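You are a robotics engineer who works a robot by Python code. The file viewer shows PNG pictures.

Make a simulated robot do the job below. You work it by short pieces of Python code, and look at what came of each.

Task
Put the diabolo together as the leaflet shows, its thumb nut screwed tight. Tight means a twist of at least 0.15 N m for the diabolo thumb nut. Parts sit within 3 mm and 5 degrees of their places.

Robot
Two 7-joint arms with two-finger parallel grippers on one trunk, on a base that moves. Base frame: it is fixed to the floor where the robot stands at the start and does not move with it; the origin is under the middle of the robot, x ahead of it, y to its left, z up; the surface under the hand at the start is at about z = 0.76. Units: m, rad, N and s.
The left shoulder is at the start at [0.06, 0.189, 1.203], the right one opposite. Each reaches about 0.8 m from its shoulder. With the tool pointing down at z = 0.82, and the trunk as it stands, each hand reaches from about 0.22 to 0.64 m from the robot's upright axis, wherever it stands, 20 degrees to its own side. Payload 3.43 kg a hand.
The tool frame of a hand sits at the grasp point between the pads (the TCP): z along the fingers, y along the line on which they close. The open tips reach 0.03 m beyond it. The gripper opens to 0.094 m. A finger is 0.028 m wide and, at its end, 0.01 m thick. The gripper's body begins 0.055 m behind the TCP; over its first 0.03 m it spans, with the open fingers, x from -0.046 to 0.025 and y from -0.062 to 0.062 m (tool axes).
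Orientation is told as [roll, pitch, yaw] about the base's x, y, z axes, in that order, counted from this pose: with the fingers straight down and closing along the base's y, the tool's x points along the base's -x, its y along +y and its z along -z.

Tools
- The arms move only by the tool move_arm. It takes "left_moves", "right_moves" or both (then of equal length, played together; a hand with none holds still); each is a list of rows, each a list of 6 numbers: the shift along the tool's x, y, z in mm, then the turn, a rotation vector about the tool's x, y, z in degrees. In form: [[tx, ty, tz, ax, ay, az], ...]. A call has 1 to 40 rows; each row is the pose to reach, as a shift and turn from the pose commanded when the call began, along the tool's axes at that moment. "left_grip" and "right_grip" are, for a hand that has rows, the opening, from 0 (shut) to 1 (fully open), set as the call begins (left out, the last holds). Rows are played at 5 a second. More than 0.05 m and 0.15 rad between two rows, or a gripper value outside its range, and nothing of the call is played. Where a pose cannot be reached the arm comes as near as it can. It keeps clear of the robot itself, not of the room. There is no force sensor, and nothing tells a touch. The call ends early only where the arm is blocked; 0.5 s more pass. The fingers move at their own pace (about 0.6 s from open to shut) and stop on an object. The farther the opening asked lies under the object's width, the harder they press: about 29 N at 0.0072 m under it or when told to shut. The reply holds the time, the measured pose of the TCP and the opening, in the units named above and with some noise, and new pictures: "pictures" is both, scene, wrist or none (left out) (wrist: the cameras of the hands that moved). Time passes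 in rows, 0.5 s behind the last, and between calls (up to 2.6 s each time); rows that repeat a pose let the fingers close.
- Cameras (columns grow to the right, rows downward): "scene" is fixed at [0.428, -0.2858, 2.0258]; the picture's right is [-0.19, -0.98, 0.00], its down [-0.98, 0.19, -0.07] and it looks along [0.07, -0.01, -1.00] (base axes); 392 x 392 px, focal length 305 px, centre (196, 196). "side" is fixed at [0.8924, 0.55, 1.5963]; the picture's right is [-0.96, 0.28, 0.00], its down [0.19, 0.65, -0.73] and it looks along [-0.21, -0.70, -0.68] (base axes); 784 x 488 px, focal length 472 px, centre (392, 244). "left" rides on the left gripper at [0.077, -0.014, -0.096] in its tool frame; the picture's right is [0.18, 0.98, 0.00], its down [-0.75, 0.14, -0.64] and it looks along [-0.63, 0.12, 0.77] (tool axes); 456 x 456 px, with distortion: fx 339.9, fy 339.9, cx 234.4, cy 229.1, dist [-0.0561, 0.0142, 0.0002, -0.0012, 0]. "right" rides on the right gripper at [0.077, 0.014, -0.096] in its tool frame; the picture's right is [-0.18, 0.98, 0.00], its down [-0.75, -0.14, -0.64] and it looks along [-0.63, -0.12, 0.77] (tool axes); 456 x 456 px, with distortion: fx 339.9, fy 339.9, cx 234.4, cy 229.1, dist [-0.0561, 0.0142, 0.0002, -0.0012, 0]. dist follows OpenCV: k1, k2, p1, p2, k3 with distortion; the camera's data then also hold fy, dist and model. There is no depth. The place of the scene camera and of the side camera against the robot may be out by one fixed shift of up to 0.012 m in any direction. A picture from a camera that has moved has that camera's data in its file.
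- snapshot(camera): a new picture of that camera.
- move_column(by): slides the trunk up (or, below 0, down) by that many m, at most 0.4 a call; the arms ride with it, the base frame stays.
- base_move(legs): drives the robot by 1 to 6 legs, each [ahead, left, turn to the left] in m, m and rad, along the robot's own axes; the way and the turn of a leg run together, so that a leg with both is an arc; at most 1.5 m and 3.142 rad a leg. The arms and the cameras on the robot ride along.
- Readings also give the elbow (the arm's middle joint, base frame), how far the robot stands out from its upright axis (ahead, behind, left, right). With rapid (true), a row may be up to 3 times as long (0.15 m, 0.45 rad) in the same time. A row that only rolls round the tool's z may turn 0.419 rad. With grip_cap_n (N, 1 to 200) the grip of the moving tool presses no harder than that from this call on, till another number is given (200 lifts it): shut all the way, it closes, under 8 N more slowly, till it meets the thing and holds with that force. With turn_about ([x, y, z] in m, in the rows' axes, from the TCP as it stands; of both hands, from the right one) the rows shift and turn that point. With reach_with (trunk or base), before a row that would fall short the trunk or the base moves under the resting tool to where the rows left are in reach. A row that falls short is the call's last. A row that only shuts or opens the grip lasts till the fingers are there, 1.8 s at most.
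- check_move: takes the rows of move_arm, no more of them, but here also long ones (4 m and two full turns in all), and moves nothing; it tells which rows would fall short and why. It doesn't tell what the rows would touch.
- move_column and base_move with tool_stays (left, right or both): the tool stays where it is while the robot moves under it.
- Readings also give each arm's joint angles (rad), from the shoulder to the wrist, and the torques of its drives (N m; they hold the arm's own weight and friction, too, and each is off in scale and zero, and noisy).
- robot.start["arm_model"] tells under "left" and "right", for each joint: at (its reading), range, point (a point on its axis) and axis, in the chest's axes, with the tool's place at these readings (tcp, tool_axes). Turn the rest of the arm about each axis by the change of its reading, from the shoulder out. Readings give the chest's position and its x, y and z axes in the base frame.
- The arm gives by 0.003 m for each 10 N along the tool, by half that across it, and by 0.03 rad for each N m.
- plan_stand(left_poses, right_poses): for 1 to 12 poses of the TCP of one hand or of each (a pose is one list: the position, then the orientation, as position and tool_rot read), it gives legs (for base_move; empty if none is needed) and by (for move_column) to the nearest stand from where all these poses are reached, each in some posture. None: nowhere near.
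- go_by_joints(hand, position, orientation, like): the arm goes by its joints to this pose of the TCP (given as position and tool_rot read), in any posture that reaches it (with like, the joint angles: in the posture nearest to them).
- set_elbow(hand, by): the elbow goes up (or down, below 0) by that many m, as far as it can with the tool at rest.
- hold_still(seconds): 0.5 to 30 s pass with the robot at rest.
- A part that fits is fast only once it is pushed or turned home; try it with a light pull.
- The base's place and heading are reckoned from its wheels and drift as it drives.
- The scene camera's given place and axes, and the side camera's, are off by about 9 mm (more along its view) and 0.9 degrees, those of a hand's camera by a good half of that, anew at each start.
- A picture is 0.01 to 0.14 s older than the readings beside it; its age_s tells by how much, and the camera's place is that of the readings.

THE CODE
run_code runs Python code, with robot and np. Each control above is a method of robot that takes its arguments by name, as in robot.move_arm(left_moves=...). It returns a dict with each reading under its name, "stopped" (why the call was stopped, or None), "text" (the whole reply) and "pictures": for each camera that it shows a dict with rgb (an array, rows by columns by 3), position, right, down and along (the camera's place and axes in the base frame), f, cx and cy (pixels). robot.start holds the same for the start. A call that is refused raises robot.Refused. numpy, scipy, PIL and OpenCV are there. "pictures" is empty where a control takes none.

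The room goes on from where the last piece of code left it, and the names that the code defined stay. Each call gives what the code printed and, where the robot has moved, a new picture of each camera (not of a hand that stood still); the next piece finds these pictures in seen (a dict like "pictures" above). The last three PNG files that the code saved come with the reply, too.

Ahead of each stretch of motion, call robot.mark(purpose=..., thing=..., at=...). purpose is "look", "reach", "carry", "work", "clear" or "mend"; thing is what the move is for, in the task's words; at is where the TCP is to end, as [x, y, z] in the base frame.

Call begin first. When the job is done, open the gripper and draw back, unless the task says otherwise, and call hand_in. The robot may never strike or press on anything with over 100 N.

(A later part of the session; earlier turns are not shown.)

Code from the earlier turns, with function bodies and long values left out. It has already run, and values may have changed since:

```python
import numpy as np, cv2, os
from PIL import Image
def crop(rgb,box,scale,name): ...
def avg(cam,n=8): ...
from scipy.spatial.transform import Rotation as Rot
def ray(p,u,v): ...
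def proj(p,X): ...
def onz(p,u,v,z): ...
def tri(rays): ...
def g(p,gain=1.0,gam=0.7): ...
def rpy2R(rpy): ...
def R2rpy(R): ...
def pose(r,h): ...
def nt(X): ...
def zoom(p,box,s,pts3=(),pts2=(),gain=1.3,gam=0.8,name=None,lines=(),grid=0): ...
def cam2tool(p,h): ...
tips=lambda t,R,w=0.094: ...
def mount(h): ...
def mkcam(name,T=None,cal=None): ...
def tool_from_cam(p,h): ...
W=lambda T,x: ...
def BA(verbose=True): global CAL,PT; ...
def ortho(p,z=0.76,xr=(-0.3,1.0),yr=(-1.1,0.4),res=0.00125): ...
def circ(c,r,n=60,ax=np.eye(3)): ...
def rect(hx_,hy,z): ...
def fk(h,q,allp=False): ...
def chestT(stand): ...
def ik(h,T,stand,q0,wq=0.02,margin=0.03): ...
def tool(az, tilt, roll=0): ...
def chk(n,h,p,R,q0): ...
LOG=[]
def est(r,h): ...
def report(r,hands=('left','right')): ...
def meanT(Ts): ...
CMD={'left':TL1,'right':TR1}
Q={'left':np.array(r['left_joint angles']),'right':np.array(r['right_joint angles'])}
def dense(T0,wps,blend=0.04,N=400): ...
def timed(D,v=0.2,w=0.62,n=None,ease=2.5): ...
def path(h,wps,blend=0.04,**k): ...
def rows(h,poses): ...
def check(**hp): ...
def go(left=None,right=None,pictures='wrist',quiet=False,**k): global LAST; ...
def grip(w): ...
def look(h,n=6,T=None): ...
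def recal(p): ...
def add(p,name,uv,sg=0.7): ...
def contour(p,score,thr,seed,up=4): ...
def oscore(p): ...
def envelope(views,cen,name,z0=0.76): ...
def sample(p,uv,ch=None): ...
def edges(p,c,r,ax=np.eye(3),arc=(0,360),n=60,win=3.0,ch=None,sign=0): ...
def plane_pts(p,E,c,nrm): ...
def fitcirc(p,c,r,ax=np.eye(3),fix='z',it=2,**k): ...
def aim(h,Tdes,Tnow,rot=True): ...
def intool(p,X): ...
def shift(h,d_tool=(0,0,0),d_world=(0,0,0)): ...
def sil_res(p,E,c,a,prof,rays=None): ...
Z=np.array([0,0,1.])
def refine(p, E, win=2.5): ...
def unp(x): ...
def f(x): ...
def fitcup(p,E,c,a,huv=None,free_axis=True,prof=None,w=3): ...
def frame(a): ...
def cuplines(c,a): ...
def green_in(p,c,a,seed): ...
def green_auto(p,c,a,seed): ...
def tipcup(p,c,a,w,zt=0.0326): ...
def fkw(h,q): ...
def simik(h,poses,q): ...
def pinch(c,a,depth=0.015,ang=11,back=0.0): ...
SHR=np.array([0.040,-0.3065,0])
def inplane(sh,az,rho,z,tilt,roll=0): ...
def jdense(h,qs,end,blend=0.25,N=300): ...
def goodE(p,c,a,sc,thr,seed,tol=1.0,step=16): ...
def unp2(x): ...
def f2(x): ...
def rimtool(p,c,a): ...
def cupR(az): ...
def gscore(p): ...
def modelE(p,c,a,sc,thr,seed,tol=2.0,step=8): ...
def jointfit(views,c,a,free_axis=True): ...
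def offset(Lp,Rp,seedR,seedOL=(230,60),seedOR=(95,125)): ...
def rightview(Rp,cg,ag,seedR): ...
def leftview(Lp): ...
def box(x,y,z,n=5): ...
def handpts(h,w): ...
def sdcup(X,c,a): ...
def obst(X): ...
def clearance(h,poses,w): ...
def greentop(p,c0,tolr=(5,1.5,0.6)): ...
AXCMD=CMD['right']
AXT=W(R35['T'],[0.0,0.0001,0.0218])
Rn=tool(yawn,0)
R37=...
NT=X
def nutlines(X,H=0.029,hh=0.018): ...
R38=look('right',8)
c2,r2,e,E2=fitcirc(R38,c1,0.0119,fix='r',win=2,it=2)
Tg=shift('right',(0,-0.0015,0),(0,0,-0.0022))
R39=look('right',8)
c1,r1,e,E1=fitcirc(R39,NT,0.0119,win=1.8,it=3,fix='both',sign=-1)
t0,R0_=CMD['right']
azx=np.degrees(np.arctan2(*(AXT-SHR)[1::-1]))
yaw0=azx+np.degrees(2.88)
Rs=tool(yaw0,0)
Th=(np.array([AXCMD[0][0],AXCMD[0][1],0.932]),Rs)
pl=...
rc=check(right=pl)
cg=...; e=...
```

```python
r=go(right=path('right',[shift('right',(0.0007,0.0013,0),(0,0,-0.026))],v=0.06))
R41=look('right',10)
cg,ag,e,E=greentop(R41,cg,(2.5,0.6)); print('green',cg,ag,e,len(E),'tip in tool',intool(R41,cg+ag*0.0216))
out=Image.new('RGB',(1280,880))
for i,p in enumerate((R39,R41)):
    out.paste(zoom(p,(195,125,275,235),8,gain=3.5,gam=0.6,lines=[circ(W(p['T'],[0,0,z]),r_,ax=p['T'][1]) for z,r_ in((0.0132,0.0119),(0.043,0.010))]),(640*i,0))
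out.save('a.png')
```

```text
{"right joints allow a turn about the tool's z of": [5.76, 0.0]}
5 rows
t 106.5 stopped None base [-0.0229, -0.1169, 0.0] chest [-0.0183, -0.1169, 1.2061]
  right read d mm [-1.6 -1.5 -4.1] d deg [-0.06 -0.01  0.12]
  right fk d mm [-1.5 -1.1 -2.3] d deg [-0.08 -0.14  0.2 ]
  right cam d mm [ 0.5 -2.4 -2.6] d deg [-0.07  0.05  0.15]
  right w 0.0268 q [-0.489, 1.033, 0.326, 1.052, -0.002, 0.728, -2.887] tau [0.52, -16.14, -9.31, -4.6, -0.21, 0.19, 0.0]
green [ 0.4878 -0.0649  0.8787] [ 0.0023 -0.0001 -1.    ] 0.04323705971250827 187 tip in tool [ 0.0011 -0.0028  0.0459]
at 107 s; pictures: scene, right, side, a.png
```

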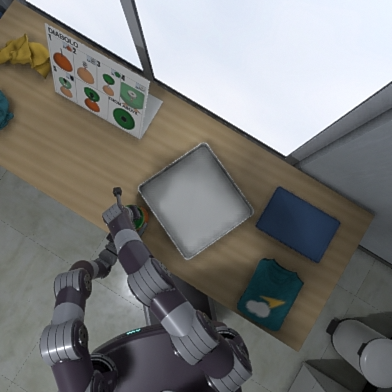

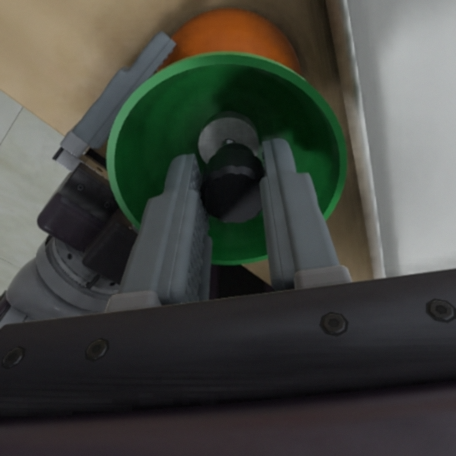

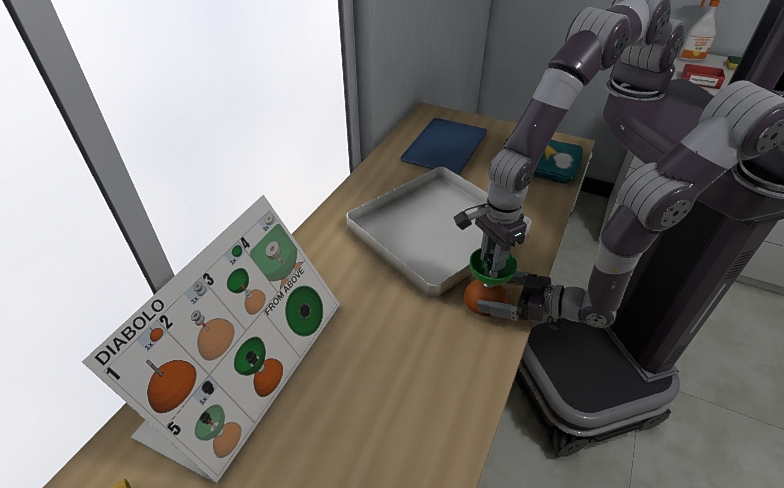

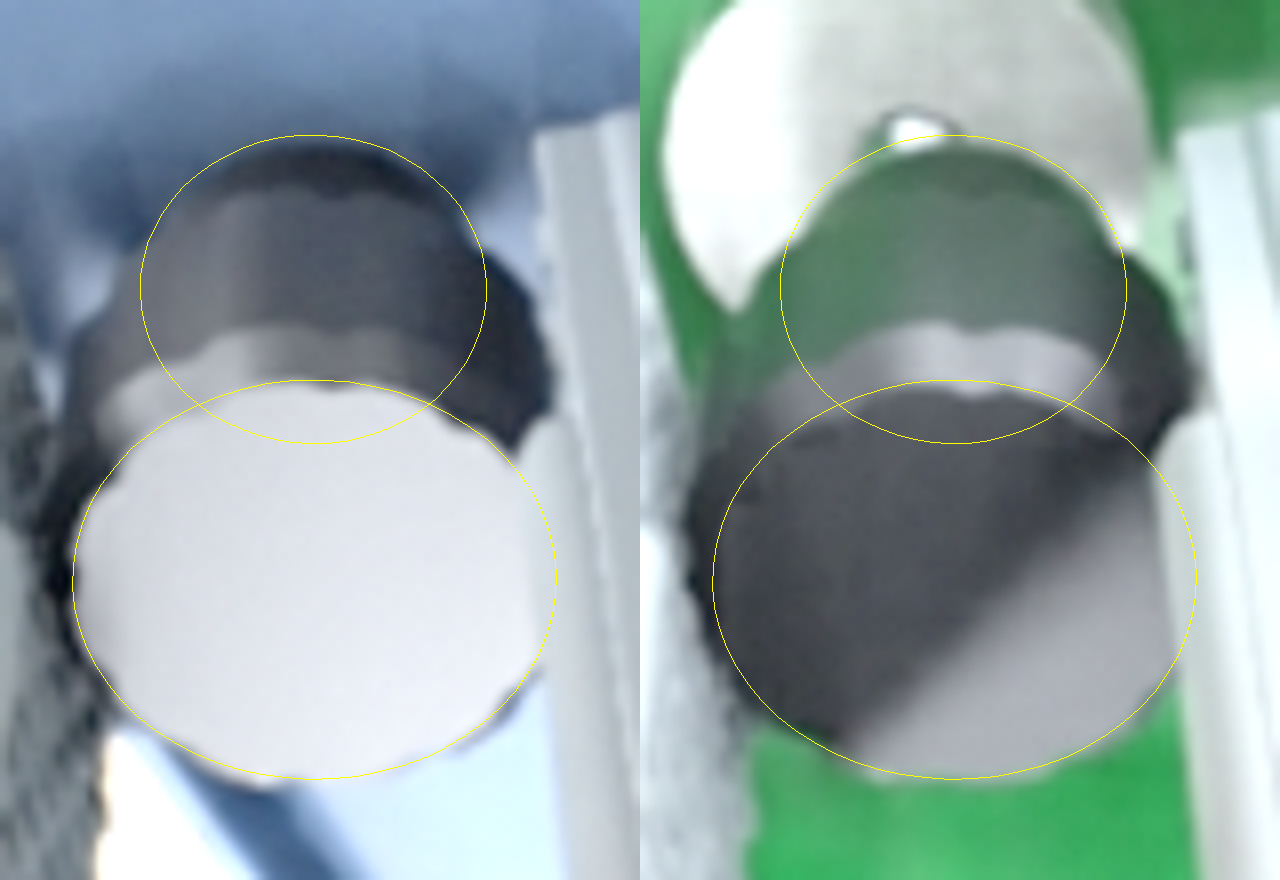

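```python
p=look('right',4)
cg,ag,err,E=greentop(p,cg,(2.5,0.6))
print(cg,ag,err)
print('tip in tool',intool(p,cg+ag*0.0216),'rim',intool(p,cg))
print(CMD['right'][0],p['T'][0])
zoom(p,(0,0,456,456),2,name='a.png')
```

```text
[ 0.4878 -0.0649  0.8787] [ 0.0053 -0.0004 -1.    ] 0.04103162434602792
tip in tool [ 0.0012 -0.0028  0.0458] rim [ 0.0011 -0.0028  0.0242]
[ 0.4883 -0.0661  0.906 ] [ 0.4874 -0.0678  0.903 ]
at 107 s; pictures: a.png
```

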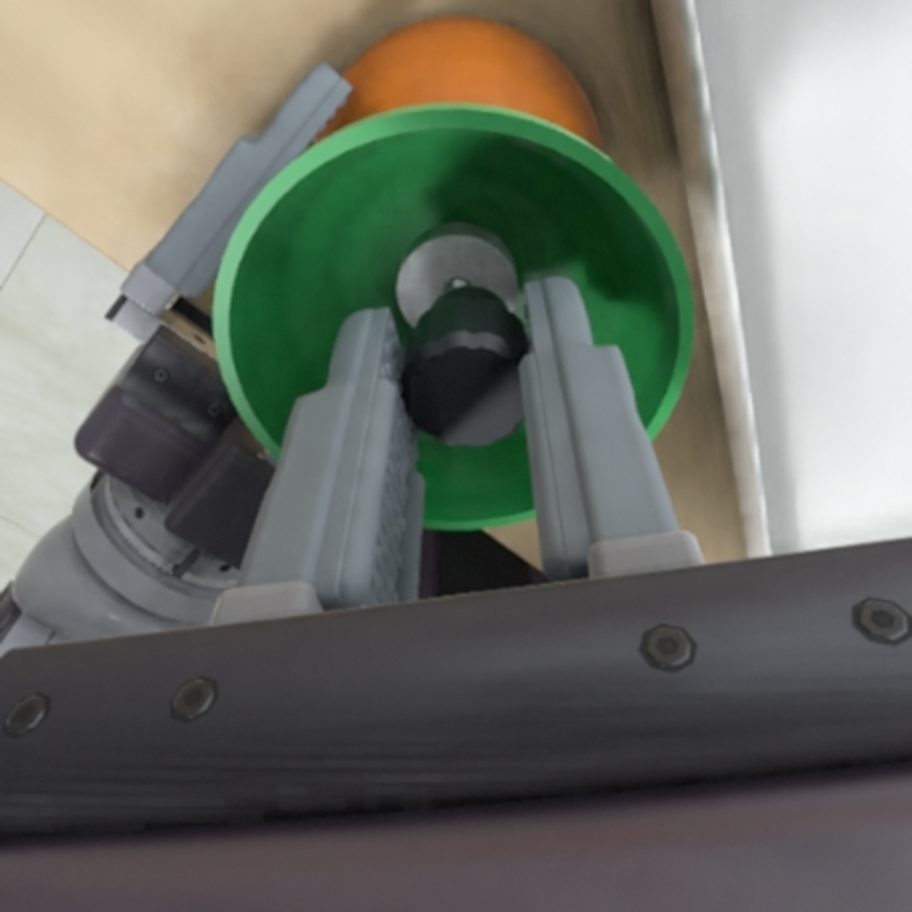

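```python
P=shift('right',(0.0010,-0.0024,0.0010))
robot.mark(purpose='carry',thing='thumb nut',at=[float(x) for x in P[0]])
r=go(right=[P])
p=look('right',4)
cg,ag,err,E=greentop(p,cg,(2.5,0.6))
print(cg,ag,err)
print('tip in tool',intool(p,cg+ag*0.0216),'rim',intool(p,cg))
```

```text
{"right joints allow a turn about the tool's z of": [5.76, 0.0]}
1 rows
t 107.3 stopped None base [-0.0229, -0.1169, 0.0] chest [-0.0183, -0.1169, 1.2061]
  right read d mm [-1.2 -1.1 -3.6] d deg [-0.06 -0.01  0.12]
  right fk d mm [-2.  -0.8 -2.6] d deg [-0.16  0.01  0.2 ]
  right cam d mm [ 1.7 -2.4 -1.7] d deg [-0.03 -0.05  0.06]
  right w 0.0268 q [-0.494, 1.044, 0.321, 1.04, -0.002, 0.737, -2.882] tau [0.43, -16.75, -9.31, -4.41, -0.19, 0.18, -0.03]
[ 0.488  -0.0645  0.8784] [ 0.0037  0.0004 -1.    ] 0.03947517288706698
tip in tool [ 0.     -0.0006  0.0456] rim [-0.0001 -0.0006  0.024 ]
at 107 s; pictures: scene, side
```

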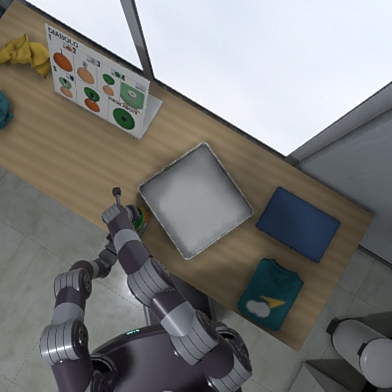

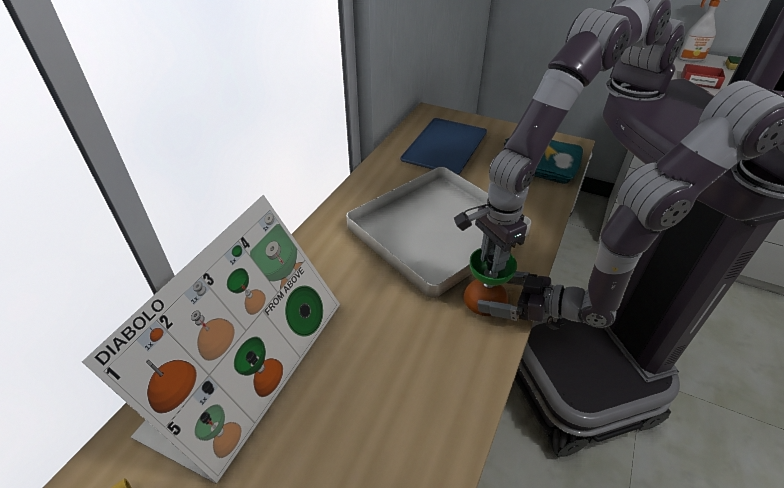

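```python
P=shift('right',(0.0,-0.0003,0.0045))
robot.mark(purpose='carry',thing='thumb nut',at=[float(x) for x in P[0]])
r=go(right=[shift('right',(0,-0.0003,0.002)),P])
p=look('right',4)
cg,ag,err,E=greentop(p,cg,(2.5,0.6))
print(cg,ag,err)
print('tip in tool',intool(p,cg+ag*0.0216),'rim',intool(p,cg))
zoom(p,(170,90,300,240),6,name='a.png',gain=1.6)
```

```text
{"right joints allow a turn about the tool's z of": [5.76, 0.0]}
2 rows
t 107.9 stopped None base [-0.0229, -0.1169, 0.0] chest [-0.0183, -0.1169, 1.2061]
  right read d mm [-0.7  0.4 -3.4] d deg [-0.06 -0.01  0.12]
  right fk d mm [-1.5  0.3 -2. ] d deg [-0.08 -0.14  0.2 ]
  right cam d mm [ 0.  -1.5 -2.1] d deg [-0.09 -0.01  0.14]
  right w 0.0268 q [-0.496, 1.056, 0.319, 1.033, -0.002, 0.731, -2.88] tau [-0.01, -17.09, -8.82, -4.48, -0.26, 0.13, 0.08]
[ 0.4875 -0.0643  0.8785] [ 0.0067 -0.     -1.    ] 0.0521922429946656
tip in tool [-0.0005  0.0006  0.0411] rim [-0.0006  0.0006  0.0195]
at 108 s; pictures: scene, right, side, a.png
```

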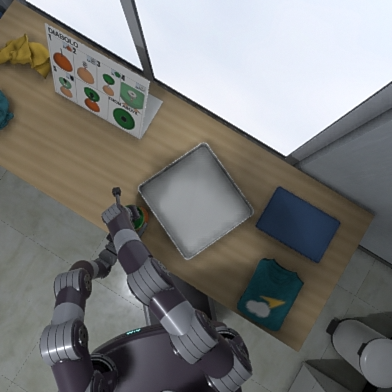

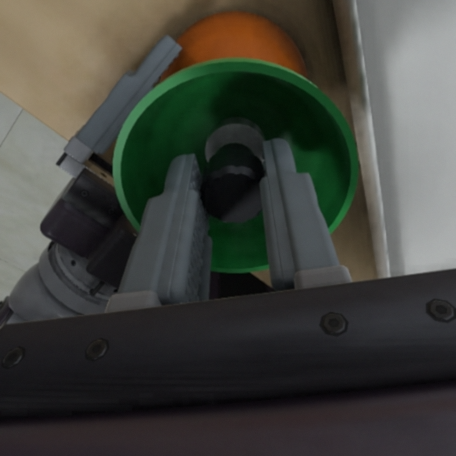

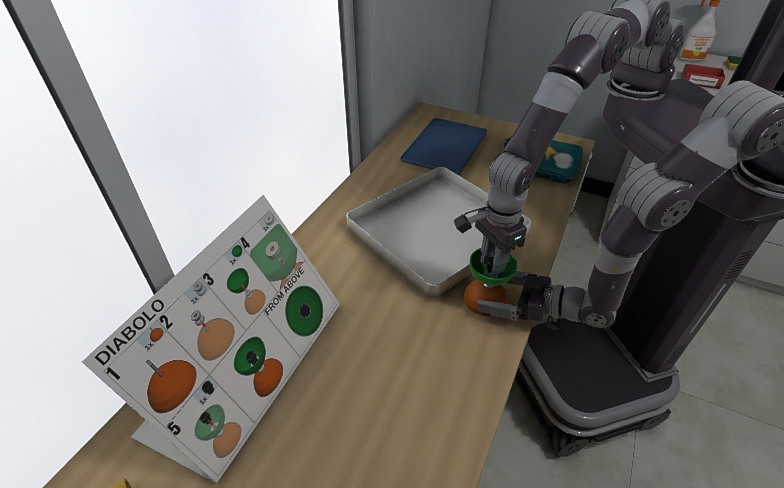

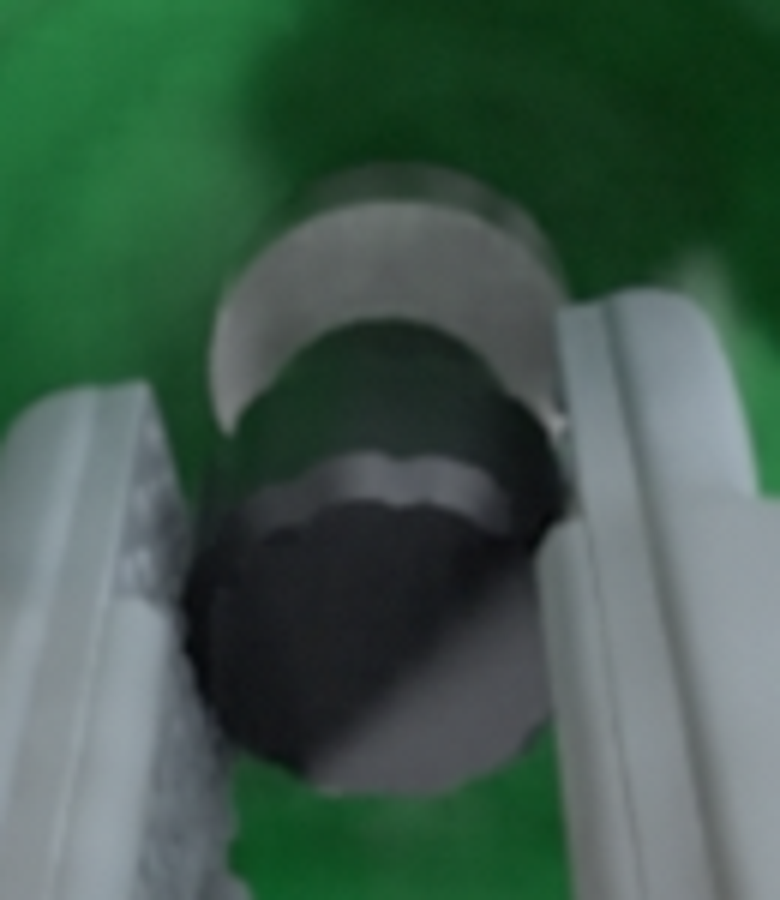

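```python
P=shift('right',(-0.0002,0.0002,0.003))
robot.mark(purpose='work',thing='thumb nut',at=[float(x) for x in P[0]])
r=go(right=[P],pictures='none')
def meas(n=4,show=True):
    global cg,ag,p
    p=look('right',n)
    cg,ag,err,E=greentop(p,cg,(2.5,0.6))
    rim=intool(p,cg); tip=intool(p,cg+ag*0.0216)
    print('cg',np.round(cg,4),'ag',np.round(ag,3),'err',round(err,3),'rim in tool',np.round(rim*1000,2),'tip',np.round(tip*1000,2))
    return rim
meas()
```

```text
{"right joints allow a turn about the tool's z of": [5.76, 0.0]}
1 rows
t 108.4 stopped None base [-0.0229, -0.1169, 0.0] chest [-0.0183, -0.1169, 1.2061]
  right read d mm [-0.5 -0.7 -4.1] d deg [-0.08  0.1   0.12]
  right fk d mm [-1.5 -0.7 -2.5] d deg [-0.16  0.01  0.2 ]
  right w 0.0268 q [-0.494, 1.065, 0.319, 1.028, -0.002, 0.73, -2.882] tau [0.2, -17.44, -8.74, -4.33, -0.22, -0.03, 0.03]
cg [ 0.4876 -0.0648  0.8784] ag [ 0.005  0.001 -1.   ] err 0.048 rim in tool [-0.55  0.03 16.03] tip [-0.41 -0.   37.63]
at 108 s; pictures: scene, right, side
```

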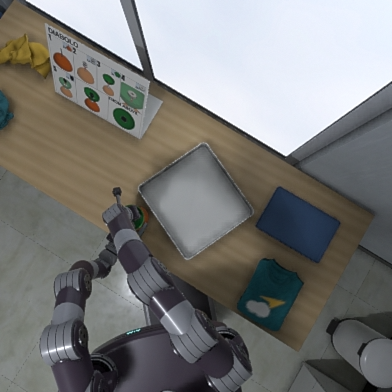

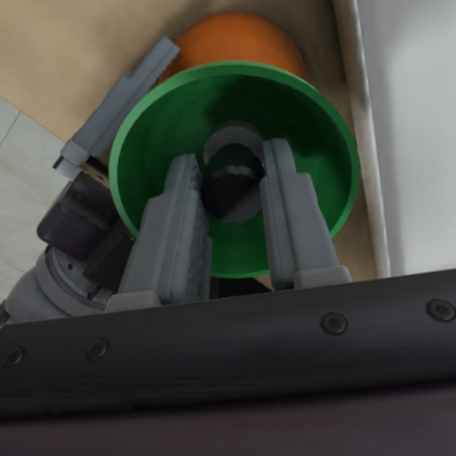

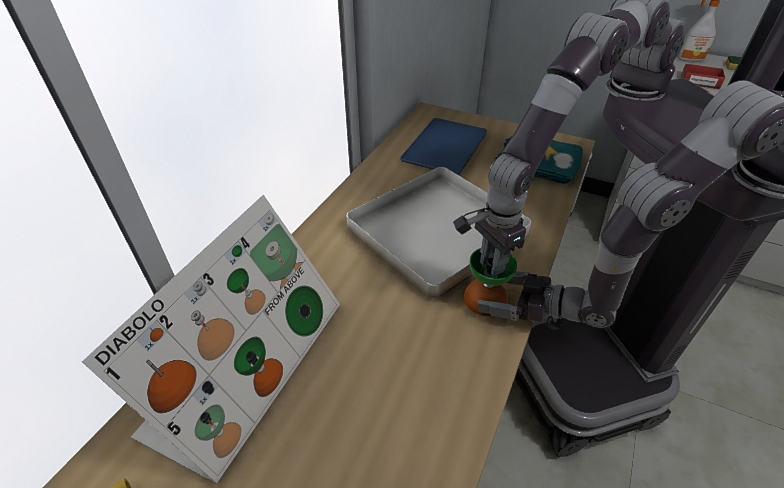

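```python
P=shift('right',(-0.0002,0.0,0.003))
robot.mark(purpose='work',thing='thumb nut',at=[float(x) for x in P[0]])
r=go(right=[P],pictures='none')
meas()
zoom(p,(170,90,300,240),6,name='a.png',gain=1.6)
```

```text
{"right joints allow a turn about the tool's z of": [5.76, 0.0]}
1 rows
t 108.9 stopped None base [-0.0229, -0.1169, 0.0] chest [-0.0184, -0.117, 1.2062]
  right read d mm [-0.2 -1.2 -0.3] d deg [-0.06 -0.01  0.12]
  right fk d mm [-1.3 -0.4 -0.6] d deg [-0.01 -0.11  0.11]
  right w 0.0268 q [-0.494, 1.066, 0.321, 1.028, 0.0, 0.724, -2.882] tau [0.56, -15.73, -7.82, -3.68, -0.18, 0.03, -0.01]
cg [ 0.488  -0.0649  0.8798] ag [ 0.006  0.004 -1.   ] err 0.055 rim in tool [-0.17  0.07 14.24] tip [-0.04  0.01 35.84]
at 109 s; pictures: scene, side, a.png
```

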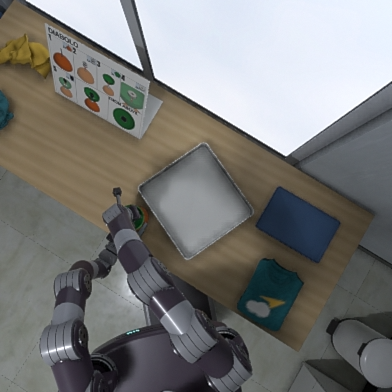

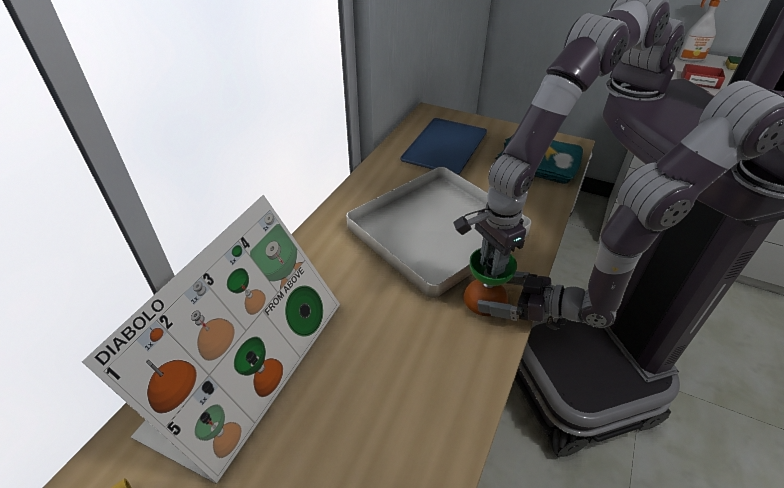

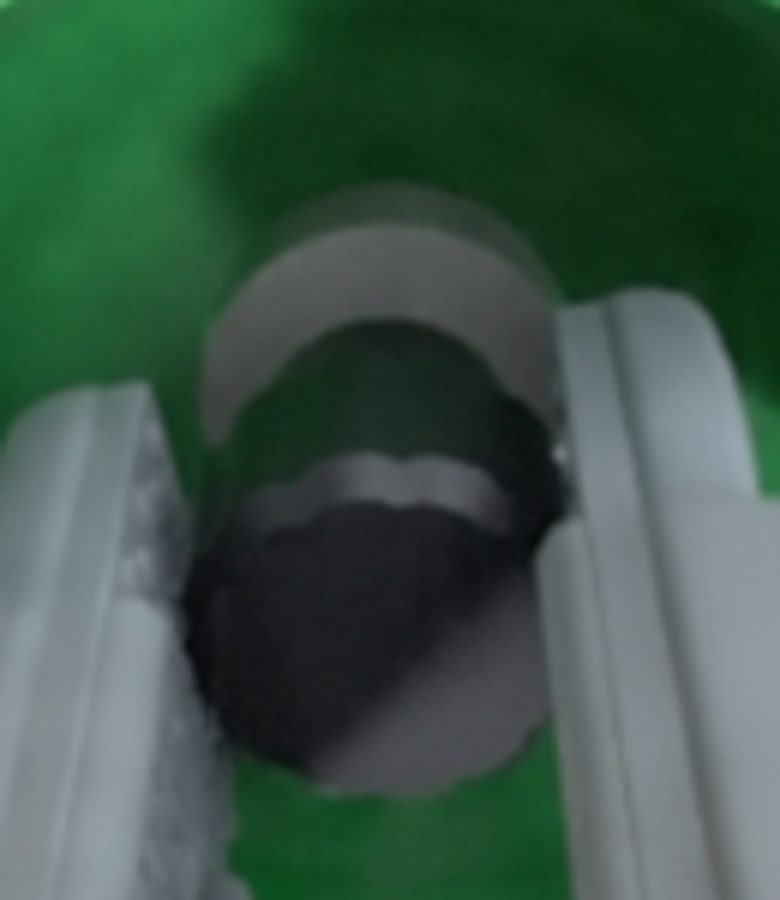

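```python
def twist(deg,dz=0.0,dxy=(0,0),step=23.5,pre=0,**k):
    """roll about tool z by deg (+ = clockwise from above), sinking dz (m) on the way; dxy world shift"""
    global LAST
    n=int(np.ceil(abs(deg)/step+0.999))
    w=np.ones(n); 
    if n>2: w[0]=w[-1]=0.5
    s=np.cumsum(w)/w.sum()
    t0,R0=CMD['right']
    d=R0.T@np.array([dxy[0],dxy[1],-dz])
    rws=[[0.0]*6]*pre+[[round(float(x),3) for x in (*(d*1000*u),0,0,deg*u)] for u in s]
    r=robot.move_arm(right_moves=rws,pictures='none',**k)
    CMD['right']=(t0+R0@d,R0@Rot.from_euler('z',deg,degrees=True).as_matrix())
    for h in Q: Q[h]=np.array(r[h+'_joint angles'])
    r['cmd']=dict(CMD); LOG.append(r); LAST=r
    print(len(rws),'rows; allow',r["right joints allow a turn about the tool's z of"]); report(r)
    return r
print(robot.check_move(right_moves=[[0,0,0.1*i,0,0,a] for i,a in enumerate(np.linspace(23,322,14))])['text'][:600])
```

```text
every row is in reach
at 109 s; pictures: scene, side
```

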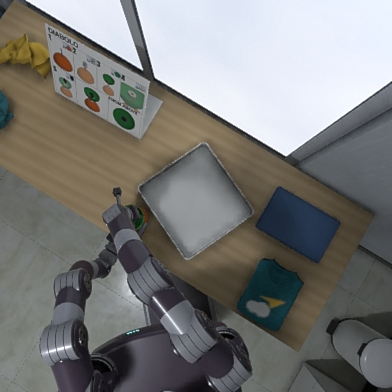

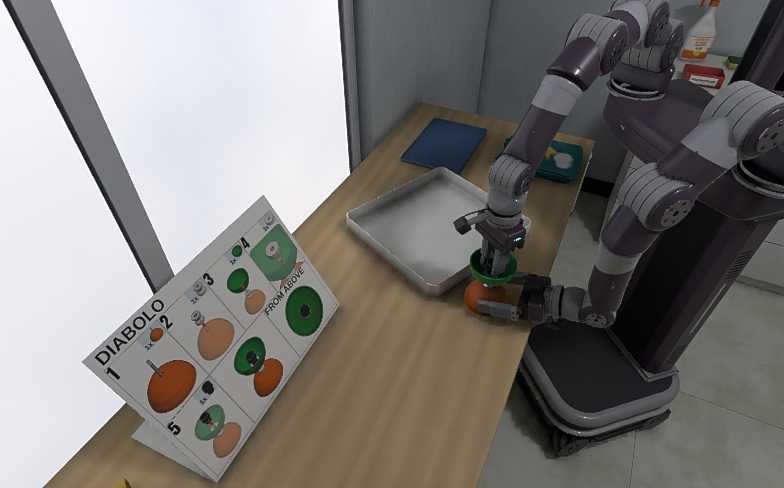

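```python
robot.mark(purpose='work',thing='thumb nut',at=[float(x) for x in CMD['right'][0]-Z*0.0015])
PL0=look('left',4)
r=twist(322,0.0015)
meas()
zoom(p,(100,20,380,300),3,name='a.png',gain=1.4)
```

```text
15 rows; allow [0.175, -5.76]
t 112.3 stopped None base [-0.0229, -0.1169, 0.0] chest [-0.0192, -0.1175, 1.2058]
  left read d mm [1.8 3.6 1.9] d deg [-0.27 -0.35  0.27]
  left fk d mm [-0.1  4.7  2.5] d deg [-0.3  -0.4   0.37]
  left w 0.091 q [0.051, 1.37, 0.782, 1.066, -0.78, -1.367, -0.058] tau [-0.11, -6.66, -2.5, 0.45, -0.38, 0.57, -0.12]
  right read d mm [-0.3 -1.  -1.6] d deg [-0.02  0.16 -0.  ]
  right fk d mm [-1.7 -0.5 -1.3] d deg [-0.1   0.19  0.02]
  right w 0.0268 q [-0.494, 1.072, 0.332, 1.004, 0.002, 0.737, 2.738] tau [-0.12, -13.93, -8.02, -4.45, -0.15, -0.64, 0.08]
cg [ 0.4877 -0.0646  0.8787] ag [ 0.003 -0.001 -1.   ] err 0.054 rim in tool [-0.12 -0.24 13.56] tip [-0.04 -0.16 35.16]
at 112 s; pictures: scene, right, side, a.png
```

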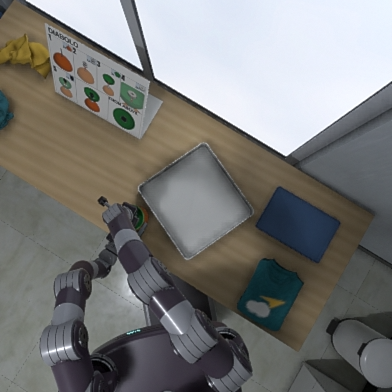

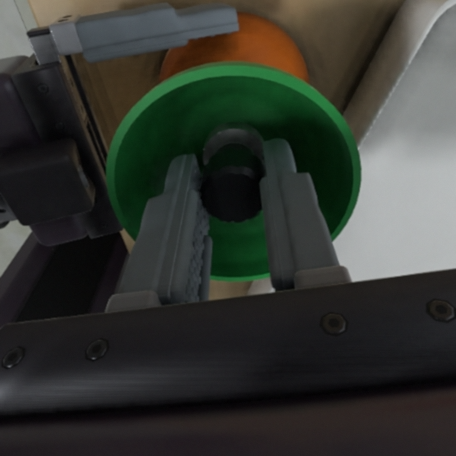

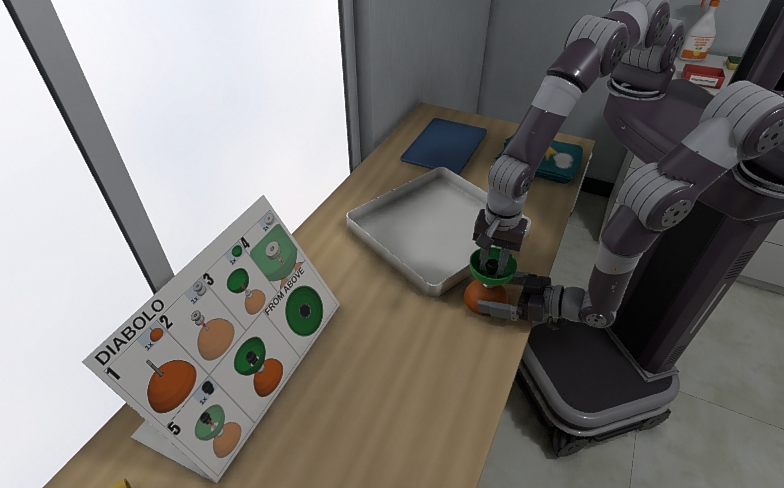

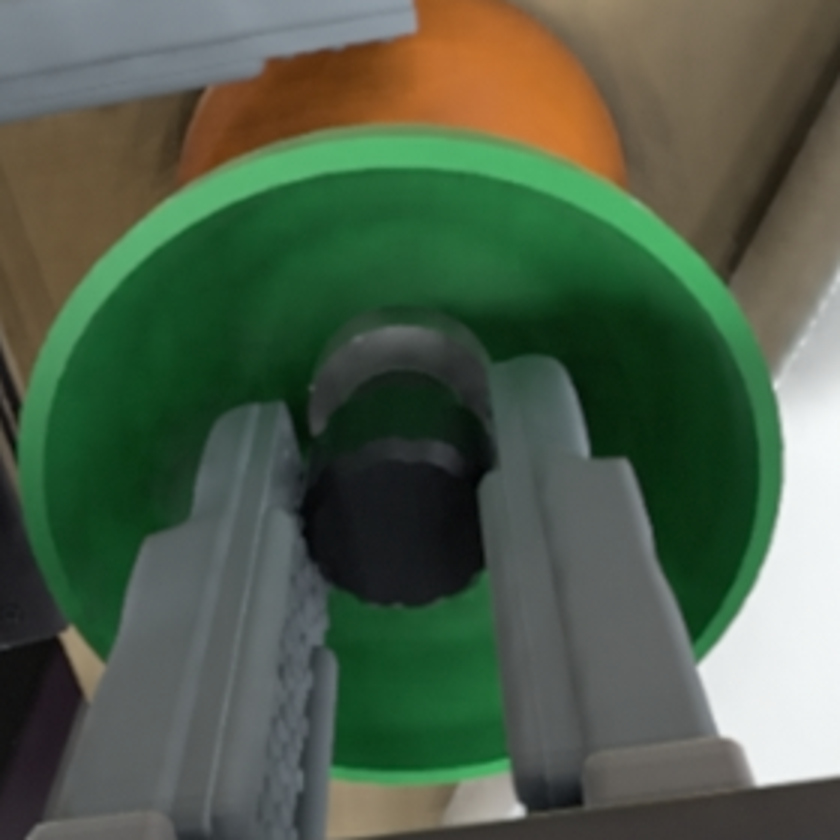

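```python
def nuttop(p):
    # return the nut top's height in the tool frame, by fitting its top edge
    pass
robot.mark(purpose='work',thing='thumb nut',at=[float(x) for x in CMD['right'][0]+Z*0.002])
r=twist(-322,-0.002,pre=1,right_grip=grip(0.037))
meas()
zoom(p,(170,90,300,240),6,name='a.png',gain=1.6)
```

```text
16 rows; allow [5.76, 0.0]
t 116.3 stopped None base [-0.0229, -0.1169, 0.0] chest [-0.0175, -0.1173, 1.2064]
  left read d mm [1.8 3.6 1.9] d deg [-0.27 -0.35  0.27]
  left fk d mm [0.6 4.1 3.4] d deg [-0.31 -0.48  0.34]
  left w 0.091 q [0.049, 1.367, 0.785, 1.068, -0.778, -1.37, -0.061] tau [0.56, -6.8, -2.46, 0.36, -0.13, 0.76, -0.09]
  right read d mm [-0.2 -0.7 -3.1] d deg [ 0.18 -0.02  0.41]
  right fk d mm [-0.8  0.5 -1.4] d deg [ 0.04 -0.06  0.32]
  right w 0.0368 q [-0.496, 1.058, 0.346, 1.005, 0.002, 0.73, -2.885] tau [0.37, -16.74, -8.64, -4.07, -0.15, 0.07, 0.02]
cg [ 0.4879 -0.0646  0.8792] ag [ 0.007  0.002 -1.   ] err 0.048 rim in tool [-0.44  0.58 13.5 ] tip [-0.3   0.61 35.1 ]
at 116 s; pictures: scene, right, side, a.png
```

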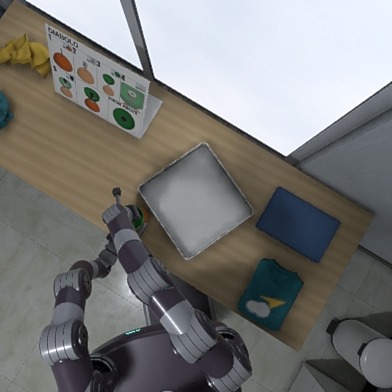

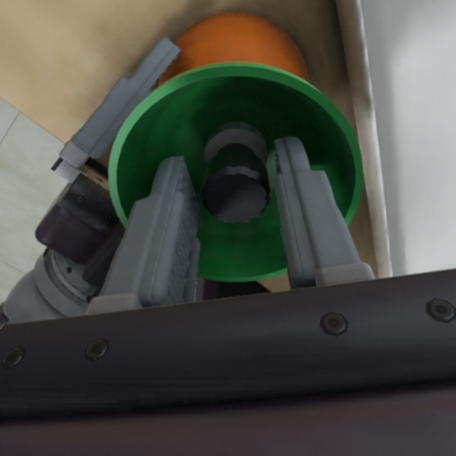

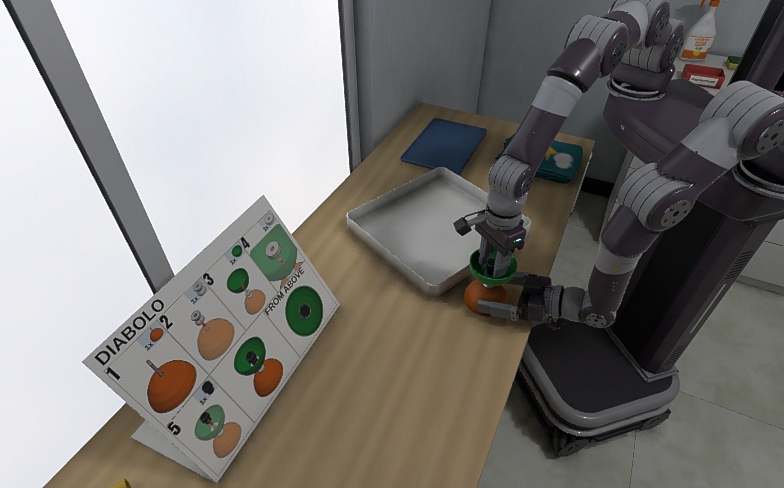

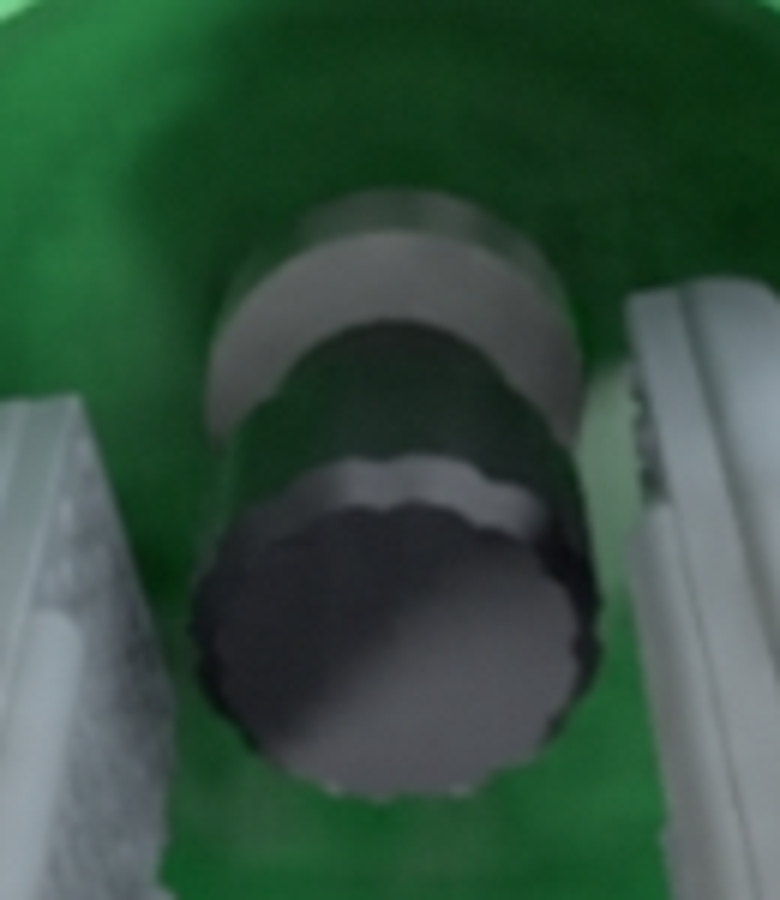

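```python
PA=[p]
robot.mark(purpose='work',thing='thumb nut',at=[float(x) for x in CMD['right'][0]-Z*0.002])
r=twist(322,0.002,pre=1,right_grip=grip(0.018))
meas(); PA.append(p)
zoom(p,(170,90,300,240),6,name='a.png',gain=1.6)
```

```text
16 rows; allow [0.175, -5.76]
t 120.2 stopped None base [-0.0229, -0.1169, 0.0] chest [-0.0178, -0.1174, 1.2065]
  left read d mm [1.8 3.9 1.9] d deg [-0.27 -0.35  0.27]
  left fk d mm [0.6 5.  3.1] d deg [-0.22 -0.41  0.45]
  left w 0.091 q [0.051, 1.368, 0.784, 1.068, -0.778, -1.368, -0.061] tau [0.42, -7.33, -2.01, 0.62, -0.41, 0.66, -0.06]
  right read d mm [-0.  -0.5 -2.3] d deg [-0.05  0.12 -0.18]
  right fk d mm [-0.3  0.8 -0.6] d deg [ 0.03 -0.03 -0.2 ]
  right w 0.0266 q [-0.496, 1.063, 0.351, 0.991, 0.002, 0.735, 2.744] tau [-1.08, -16.6, -8.46, -4.1, 0.04, -0.12, -0.01]
cg [ 0.4884 -0.0637  0.8791] ag [ 0.003  0.007 -1.   ] err 0.05 rim in tool [-0.51 -0.14 12.52] tip [-0.34 -0.17 34.12]
at 120 s; pictures: scene, right, side, a.png
```

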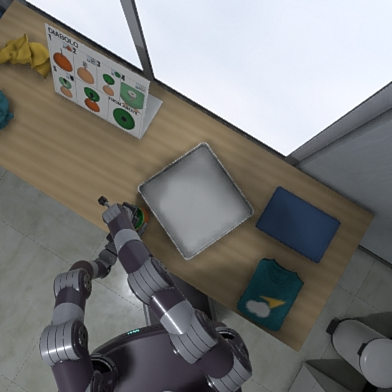

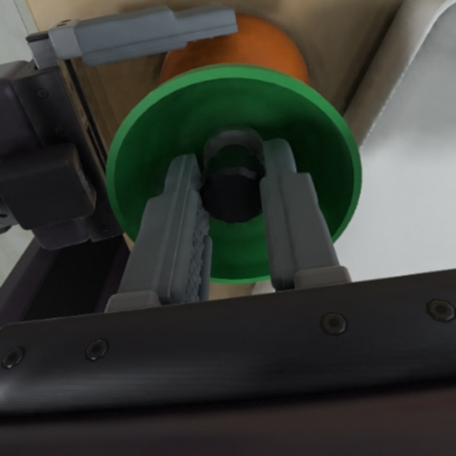

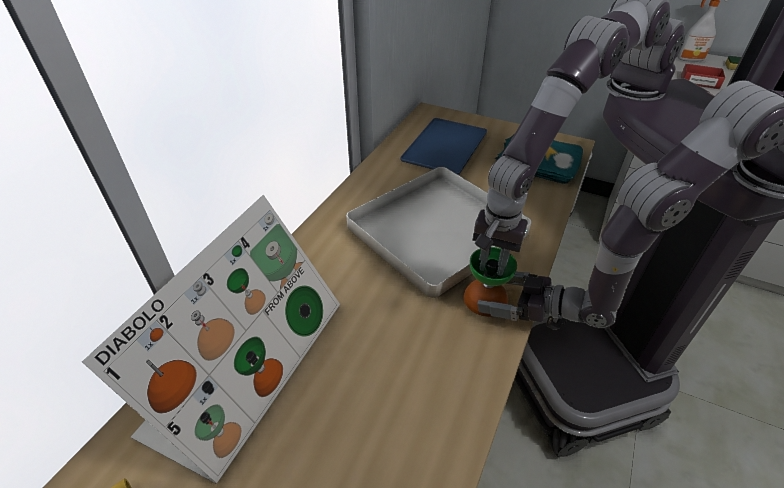

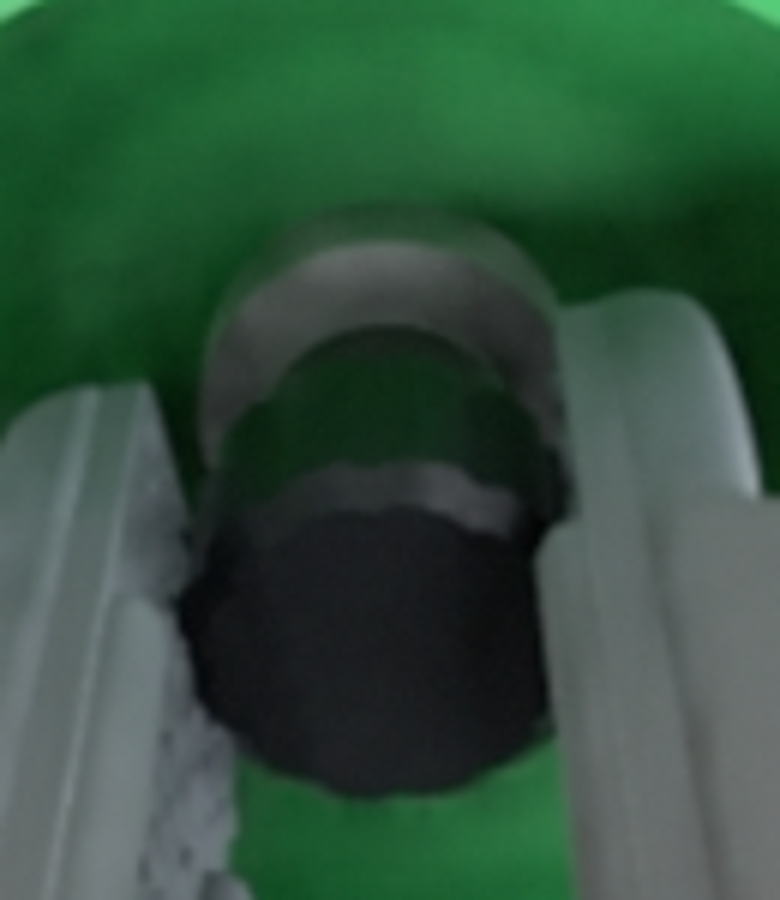

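```python
robot.mark(purpose='work',thing='thumb nut',at=[float(x) for x in CMD['right'][0]-Z*0.001])
r=twist(-322,-0.0008,pre=1,right_grip=grip(0.037))
meas(); PA.append(p)
zoom(p,(170,90,300,240),6,name='a.png',gain=1.6)
r=twist(322,0.0016,pre=1,right_grip=grip(0.0225))
meas(); PA.append(p)
zoom(p,(170,90,300,240),6,name='b.png',gain=1.6)
```

```text
16 rows; allow [5.76, 0.0]
t 124.3 stopped None base [-0.0229, -0.1169, 0.0] chest [-0.0174, -0.1172, 1.2064]
  left read d mm [1.7 3.9 1.9] d deg [-0.27 -0.35  0.27]
  left fk d mm [0.3 5.  3.1] d deg [-0.32 -0.36  0.46]
  left w 0.091 q [0.051, 1.367, 0.785, 1.07, -0.778, -1.37, -0.061] tau [0.29, -7.15, -2.44, 0.19, -0.24, 0.69, -0.07]
  right read d mm [ 0.4  0.5 -3.6] d deg [-0.21  0.13 -0.11]
  right fk d mm [-0.9 -0.  -3.2] d deg [-0.36  0.11 -0.13]
  right w 0.0366 q [-0.497, 1.065, 0.354, 0.988, -0.005, 0.738, -2.871] tau [0.12, -17.09, -9.14, -4.2, -0.21, 0.16, 0.06]
cg [ 0.4877 -0.0638  0.8791] ag [ 0.001  0.001 -1.   ] err 0.047 rim in tool [-0.45  0.03 11.4 ] tip [-0.35 -0.08 33.  ]
16 rows; allow [0.175, -5.76]
t 128.1 stopped None base [-0.0229, -0.1169, 0.0] chest [-0.0179, -0.117, 1.2065]
  left read d mm [1.7 4.  1.9] d deg [-0.25 -0.37  0.38]
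  left fk d mm [0.5 5.3 3.3] d deg [-0.24 -0.42  0.45]
  left w 0.091 q [0.051, 1.367, 0.785, 1.068, -0.778, -1.368, -0.061] tau [0.23, -6.57, -2.56, 0.08, -0.31, 0.72, -0.14]
  right read d mm [-0.7 -0.2 -2.6] d deg [ 0.04  0.04 -0.  ]
  right fk d mm [-1.6  0.5 -2.2] d deg [-0.02  0.01 -0.08]
  right w 0.0265 q [-0.496, 1.061, 0.363, 0.986, 0.002, 0.731, 2.742] tau [0.89, -15.65, -8.7, -4.57, -0.46, -0.01, -0.02]
cg [ 0.4879 -0.0639  0.8789] ag [ 0.001  0.001 -1.   ] err 0.051 rim in tool [ 0.11 -0.19 11.06] tip [ 0.13 -0.17 32.66]
at 128 s; pictures: scene, side, a.png, b.png
```

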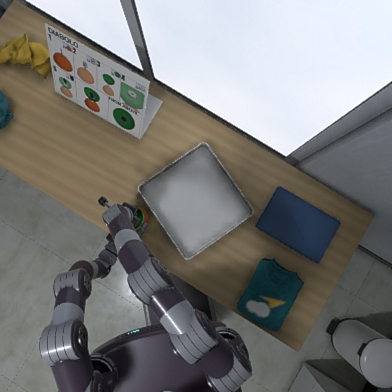

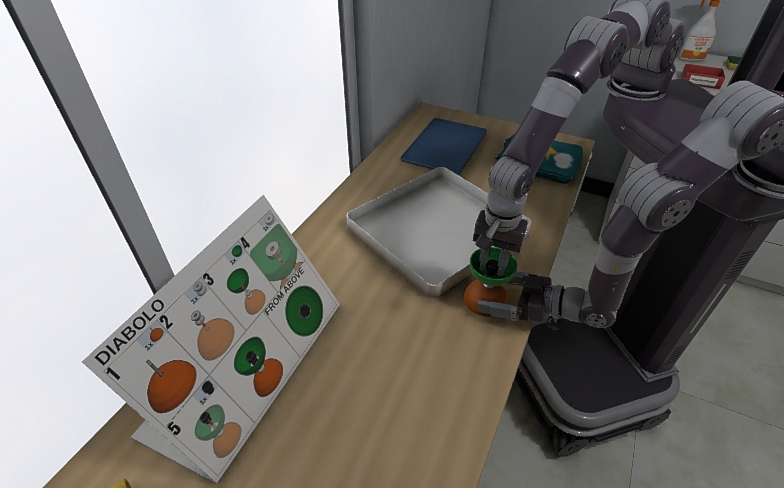

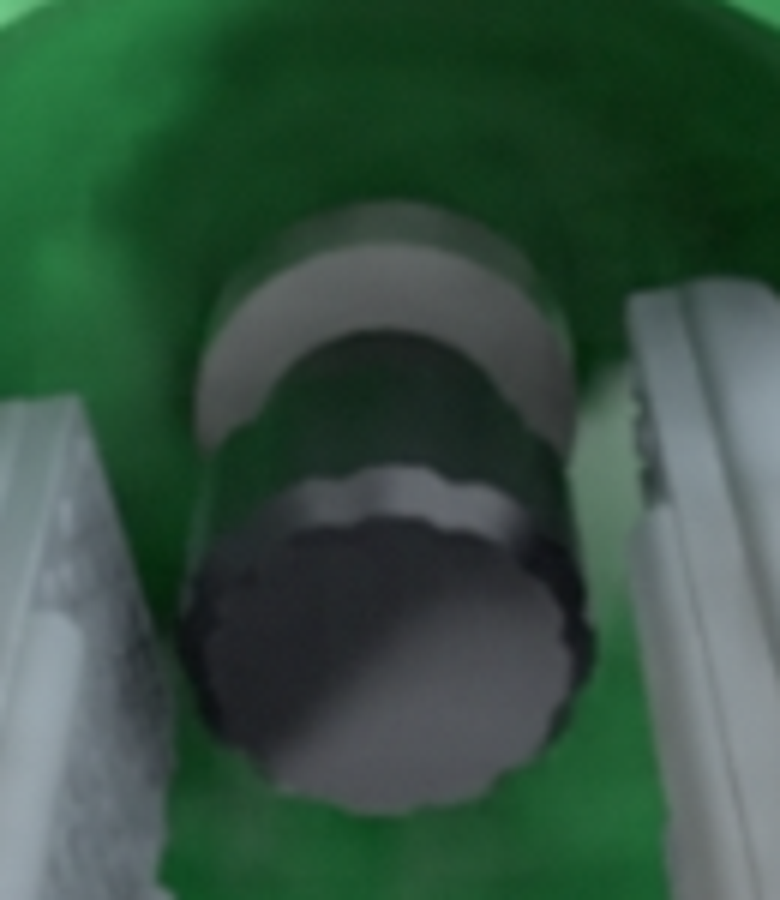

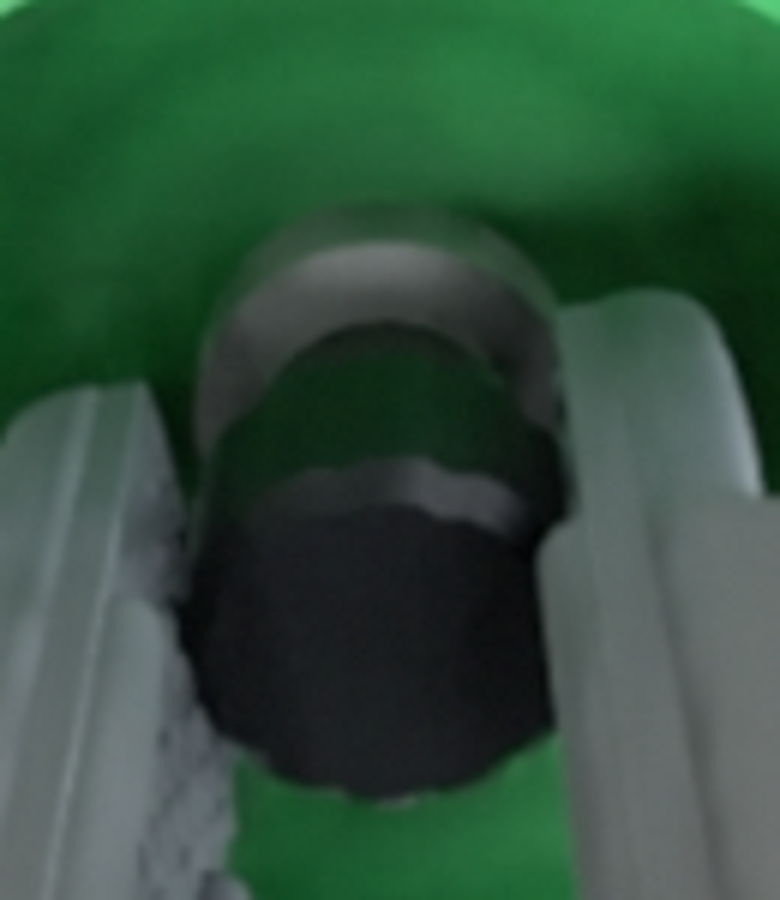

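```python
def gapm(p,show=None):
    c,a,err,E=greentop(p,cg,(2.5,0.6))
    R=p['T'][1]; ex=R[:,0]-Z*(R[:,0]@Z); ex/=np.linalg.norm(ex)
    # profile along the line from the axis toward the camera, on the washer's plane
    cw=c-Z*0.0335
    rr=np.arange(0.004,0.020,0.00005)
    from scipy.ndimage import map_coordinates
    ey=np.cross(Z,ex)
    cam=p['position'] if 'position' in p else None
    d=(np.array(cam)-cw); d[2]=0; hd=np.linalg.norm(d); d/=hd; hz=cam[2]-cw[2]
    prof=0
    for da in np.radians(np.arange(-12,13,2)):
        dd=Rot.from_euler('z',da).apply(d)
        uv=proj(p,cw+rr[:,None]*dd)
        prof=prof+map_coordinates(p['f32'][...,0],[uv[:,1],uv[:,0]],order=3)
    from scipy.ndimage import gaussian_filter1d
    g=gaussian_filter1d(prof,3,order=1)
    i0=np.argmax(np.where(rr<0.012,g,-1e9)); i1=np.argmin(np.where((rr>0.012)&(rr<0.0165),g,1e9))
    return rr[i0]*1000,rr[i1]*1000,(rr[i1]-rr[i0])*1000,hd/hz
for q in PA: print(np.round(gapm(q),2))
```

```text
[ 8.05 15.05  7.    0.53]
[ 8.3  14.85  6.55  0.54]
[ 8.3  15.05  6.75  0.55]
[ 8.65 14.85  6.2   0.54]
at 128 s; pictures: none, as the robot has not moved
```

```python
robot.mark(purpose='work',thing='thumb nut',at=[float(x) for x in CMD['right'][0]-Z*0.0005])
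r=twist(-322,-0.0012,pre=1,right_grip=grip(0.037))
meas(); PA.append(p); print(np.round(gapm(p),2))
zoom(p,(170,90,300,240),6,name='a.png',gain=1.6)
r=twist(322,0.0016,pre=1,right_grip=grip(0.0225))
meas(); PA.append(p); print(np.round(gapm(p),2))
zoom(p,(170,90,300,240),6,name='b.png',gain=1.6)
```

```text
16 rows; allow [5.76, 0.0]
t 132.0 stopped None base [-0.0229, -0.1169, 0.0] chest [-0.0175, -0.1171, 1.2064]
  left read d mm [1.7 4.  1.9] d deg [-0.25 -0.37  0.38]
  left fk d mm [0.2 5.1 3.1] d deg [-0.24 -0.44  0.43]
  left w 0.091 q [0.051, 1.367, 0.785, 1.07, -0.778, -1.37, -0.063] tau [0.44, -6.98, -2.57, 0.23, -0.23, 0.71, -0.07]
  right read d mm [ 1.5  1.2 -4.3] d deg [-0.33  0.16 -0.05]
  right fk d mm [ 0.9  0.5 -1.8] d deg [-0.31  0.01  0.04]
  right w 0.0366 q [-0.496, 1.066, 0.356, 0.977, -0.005, 0.744, -2.875] tau [0.12, -16.11, -9.13, -4.62, -0.23, 0.18, 0.03]
Traceback (most recent call last):
  File "code82", line 7, in meas
    cg,ag,err,E=greentop(p,cg,(2.5,0.6))
                ~~~~~~~~^^^^^^^^^^^^^^^^
  File "code68", line 5, in greentop
    E=modelE(p,c,a,gscore,0.1,tuple(proj(p,c+p['T'][1][:,0]*0.03)[0]),tol,8); c,a,e=jointfit([(p,E)],c,a,free_axis=(tol<1))
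  File "code54", line 4, in modelE
    E=refine(p,contour(p,sc(p),thr,seed)[::step],win=2); return E[abs(sil_res(p,E,c,a,PROF))<tol]
                                                                      ~~~~~~~^^^^^^^^^^^^^^
  File "code36", line 4, in sil_res
    rs=rays or [ray(p,u,v) for u,v in E]; o=rs[0][0]; D=np.array([d for _,d in rs])
                                            ~~^^^
IndexError: list index out of range
at 132 s; pictures: scene, right, side
```

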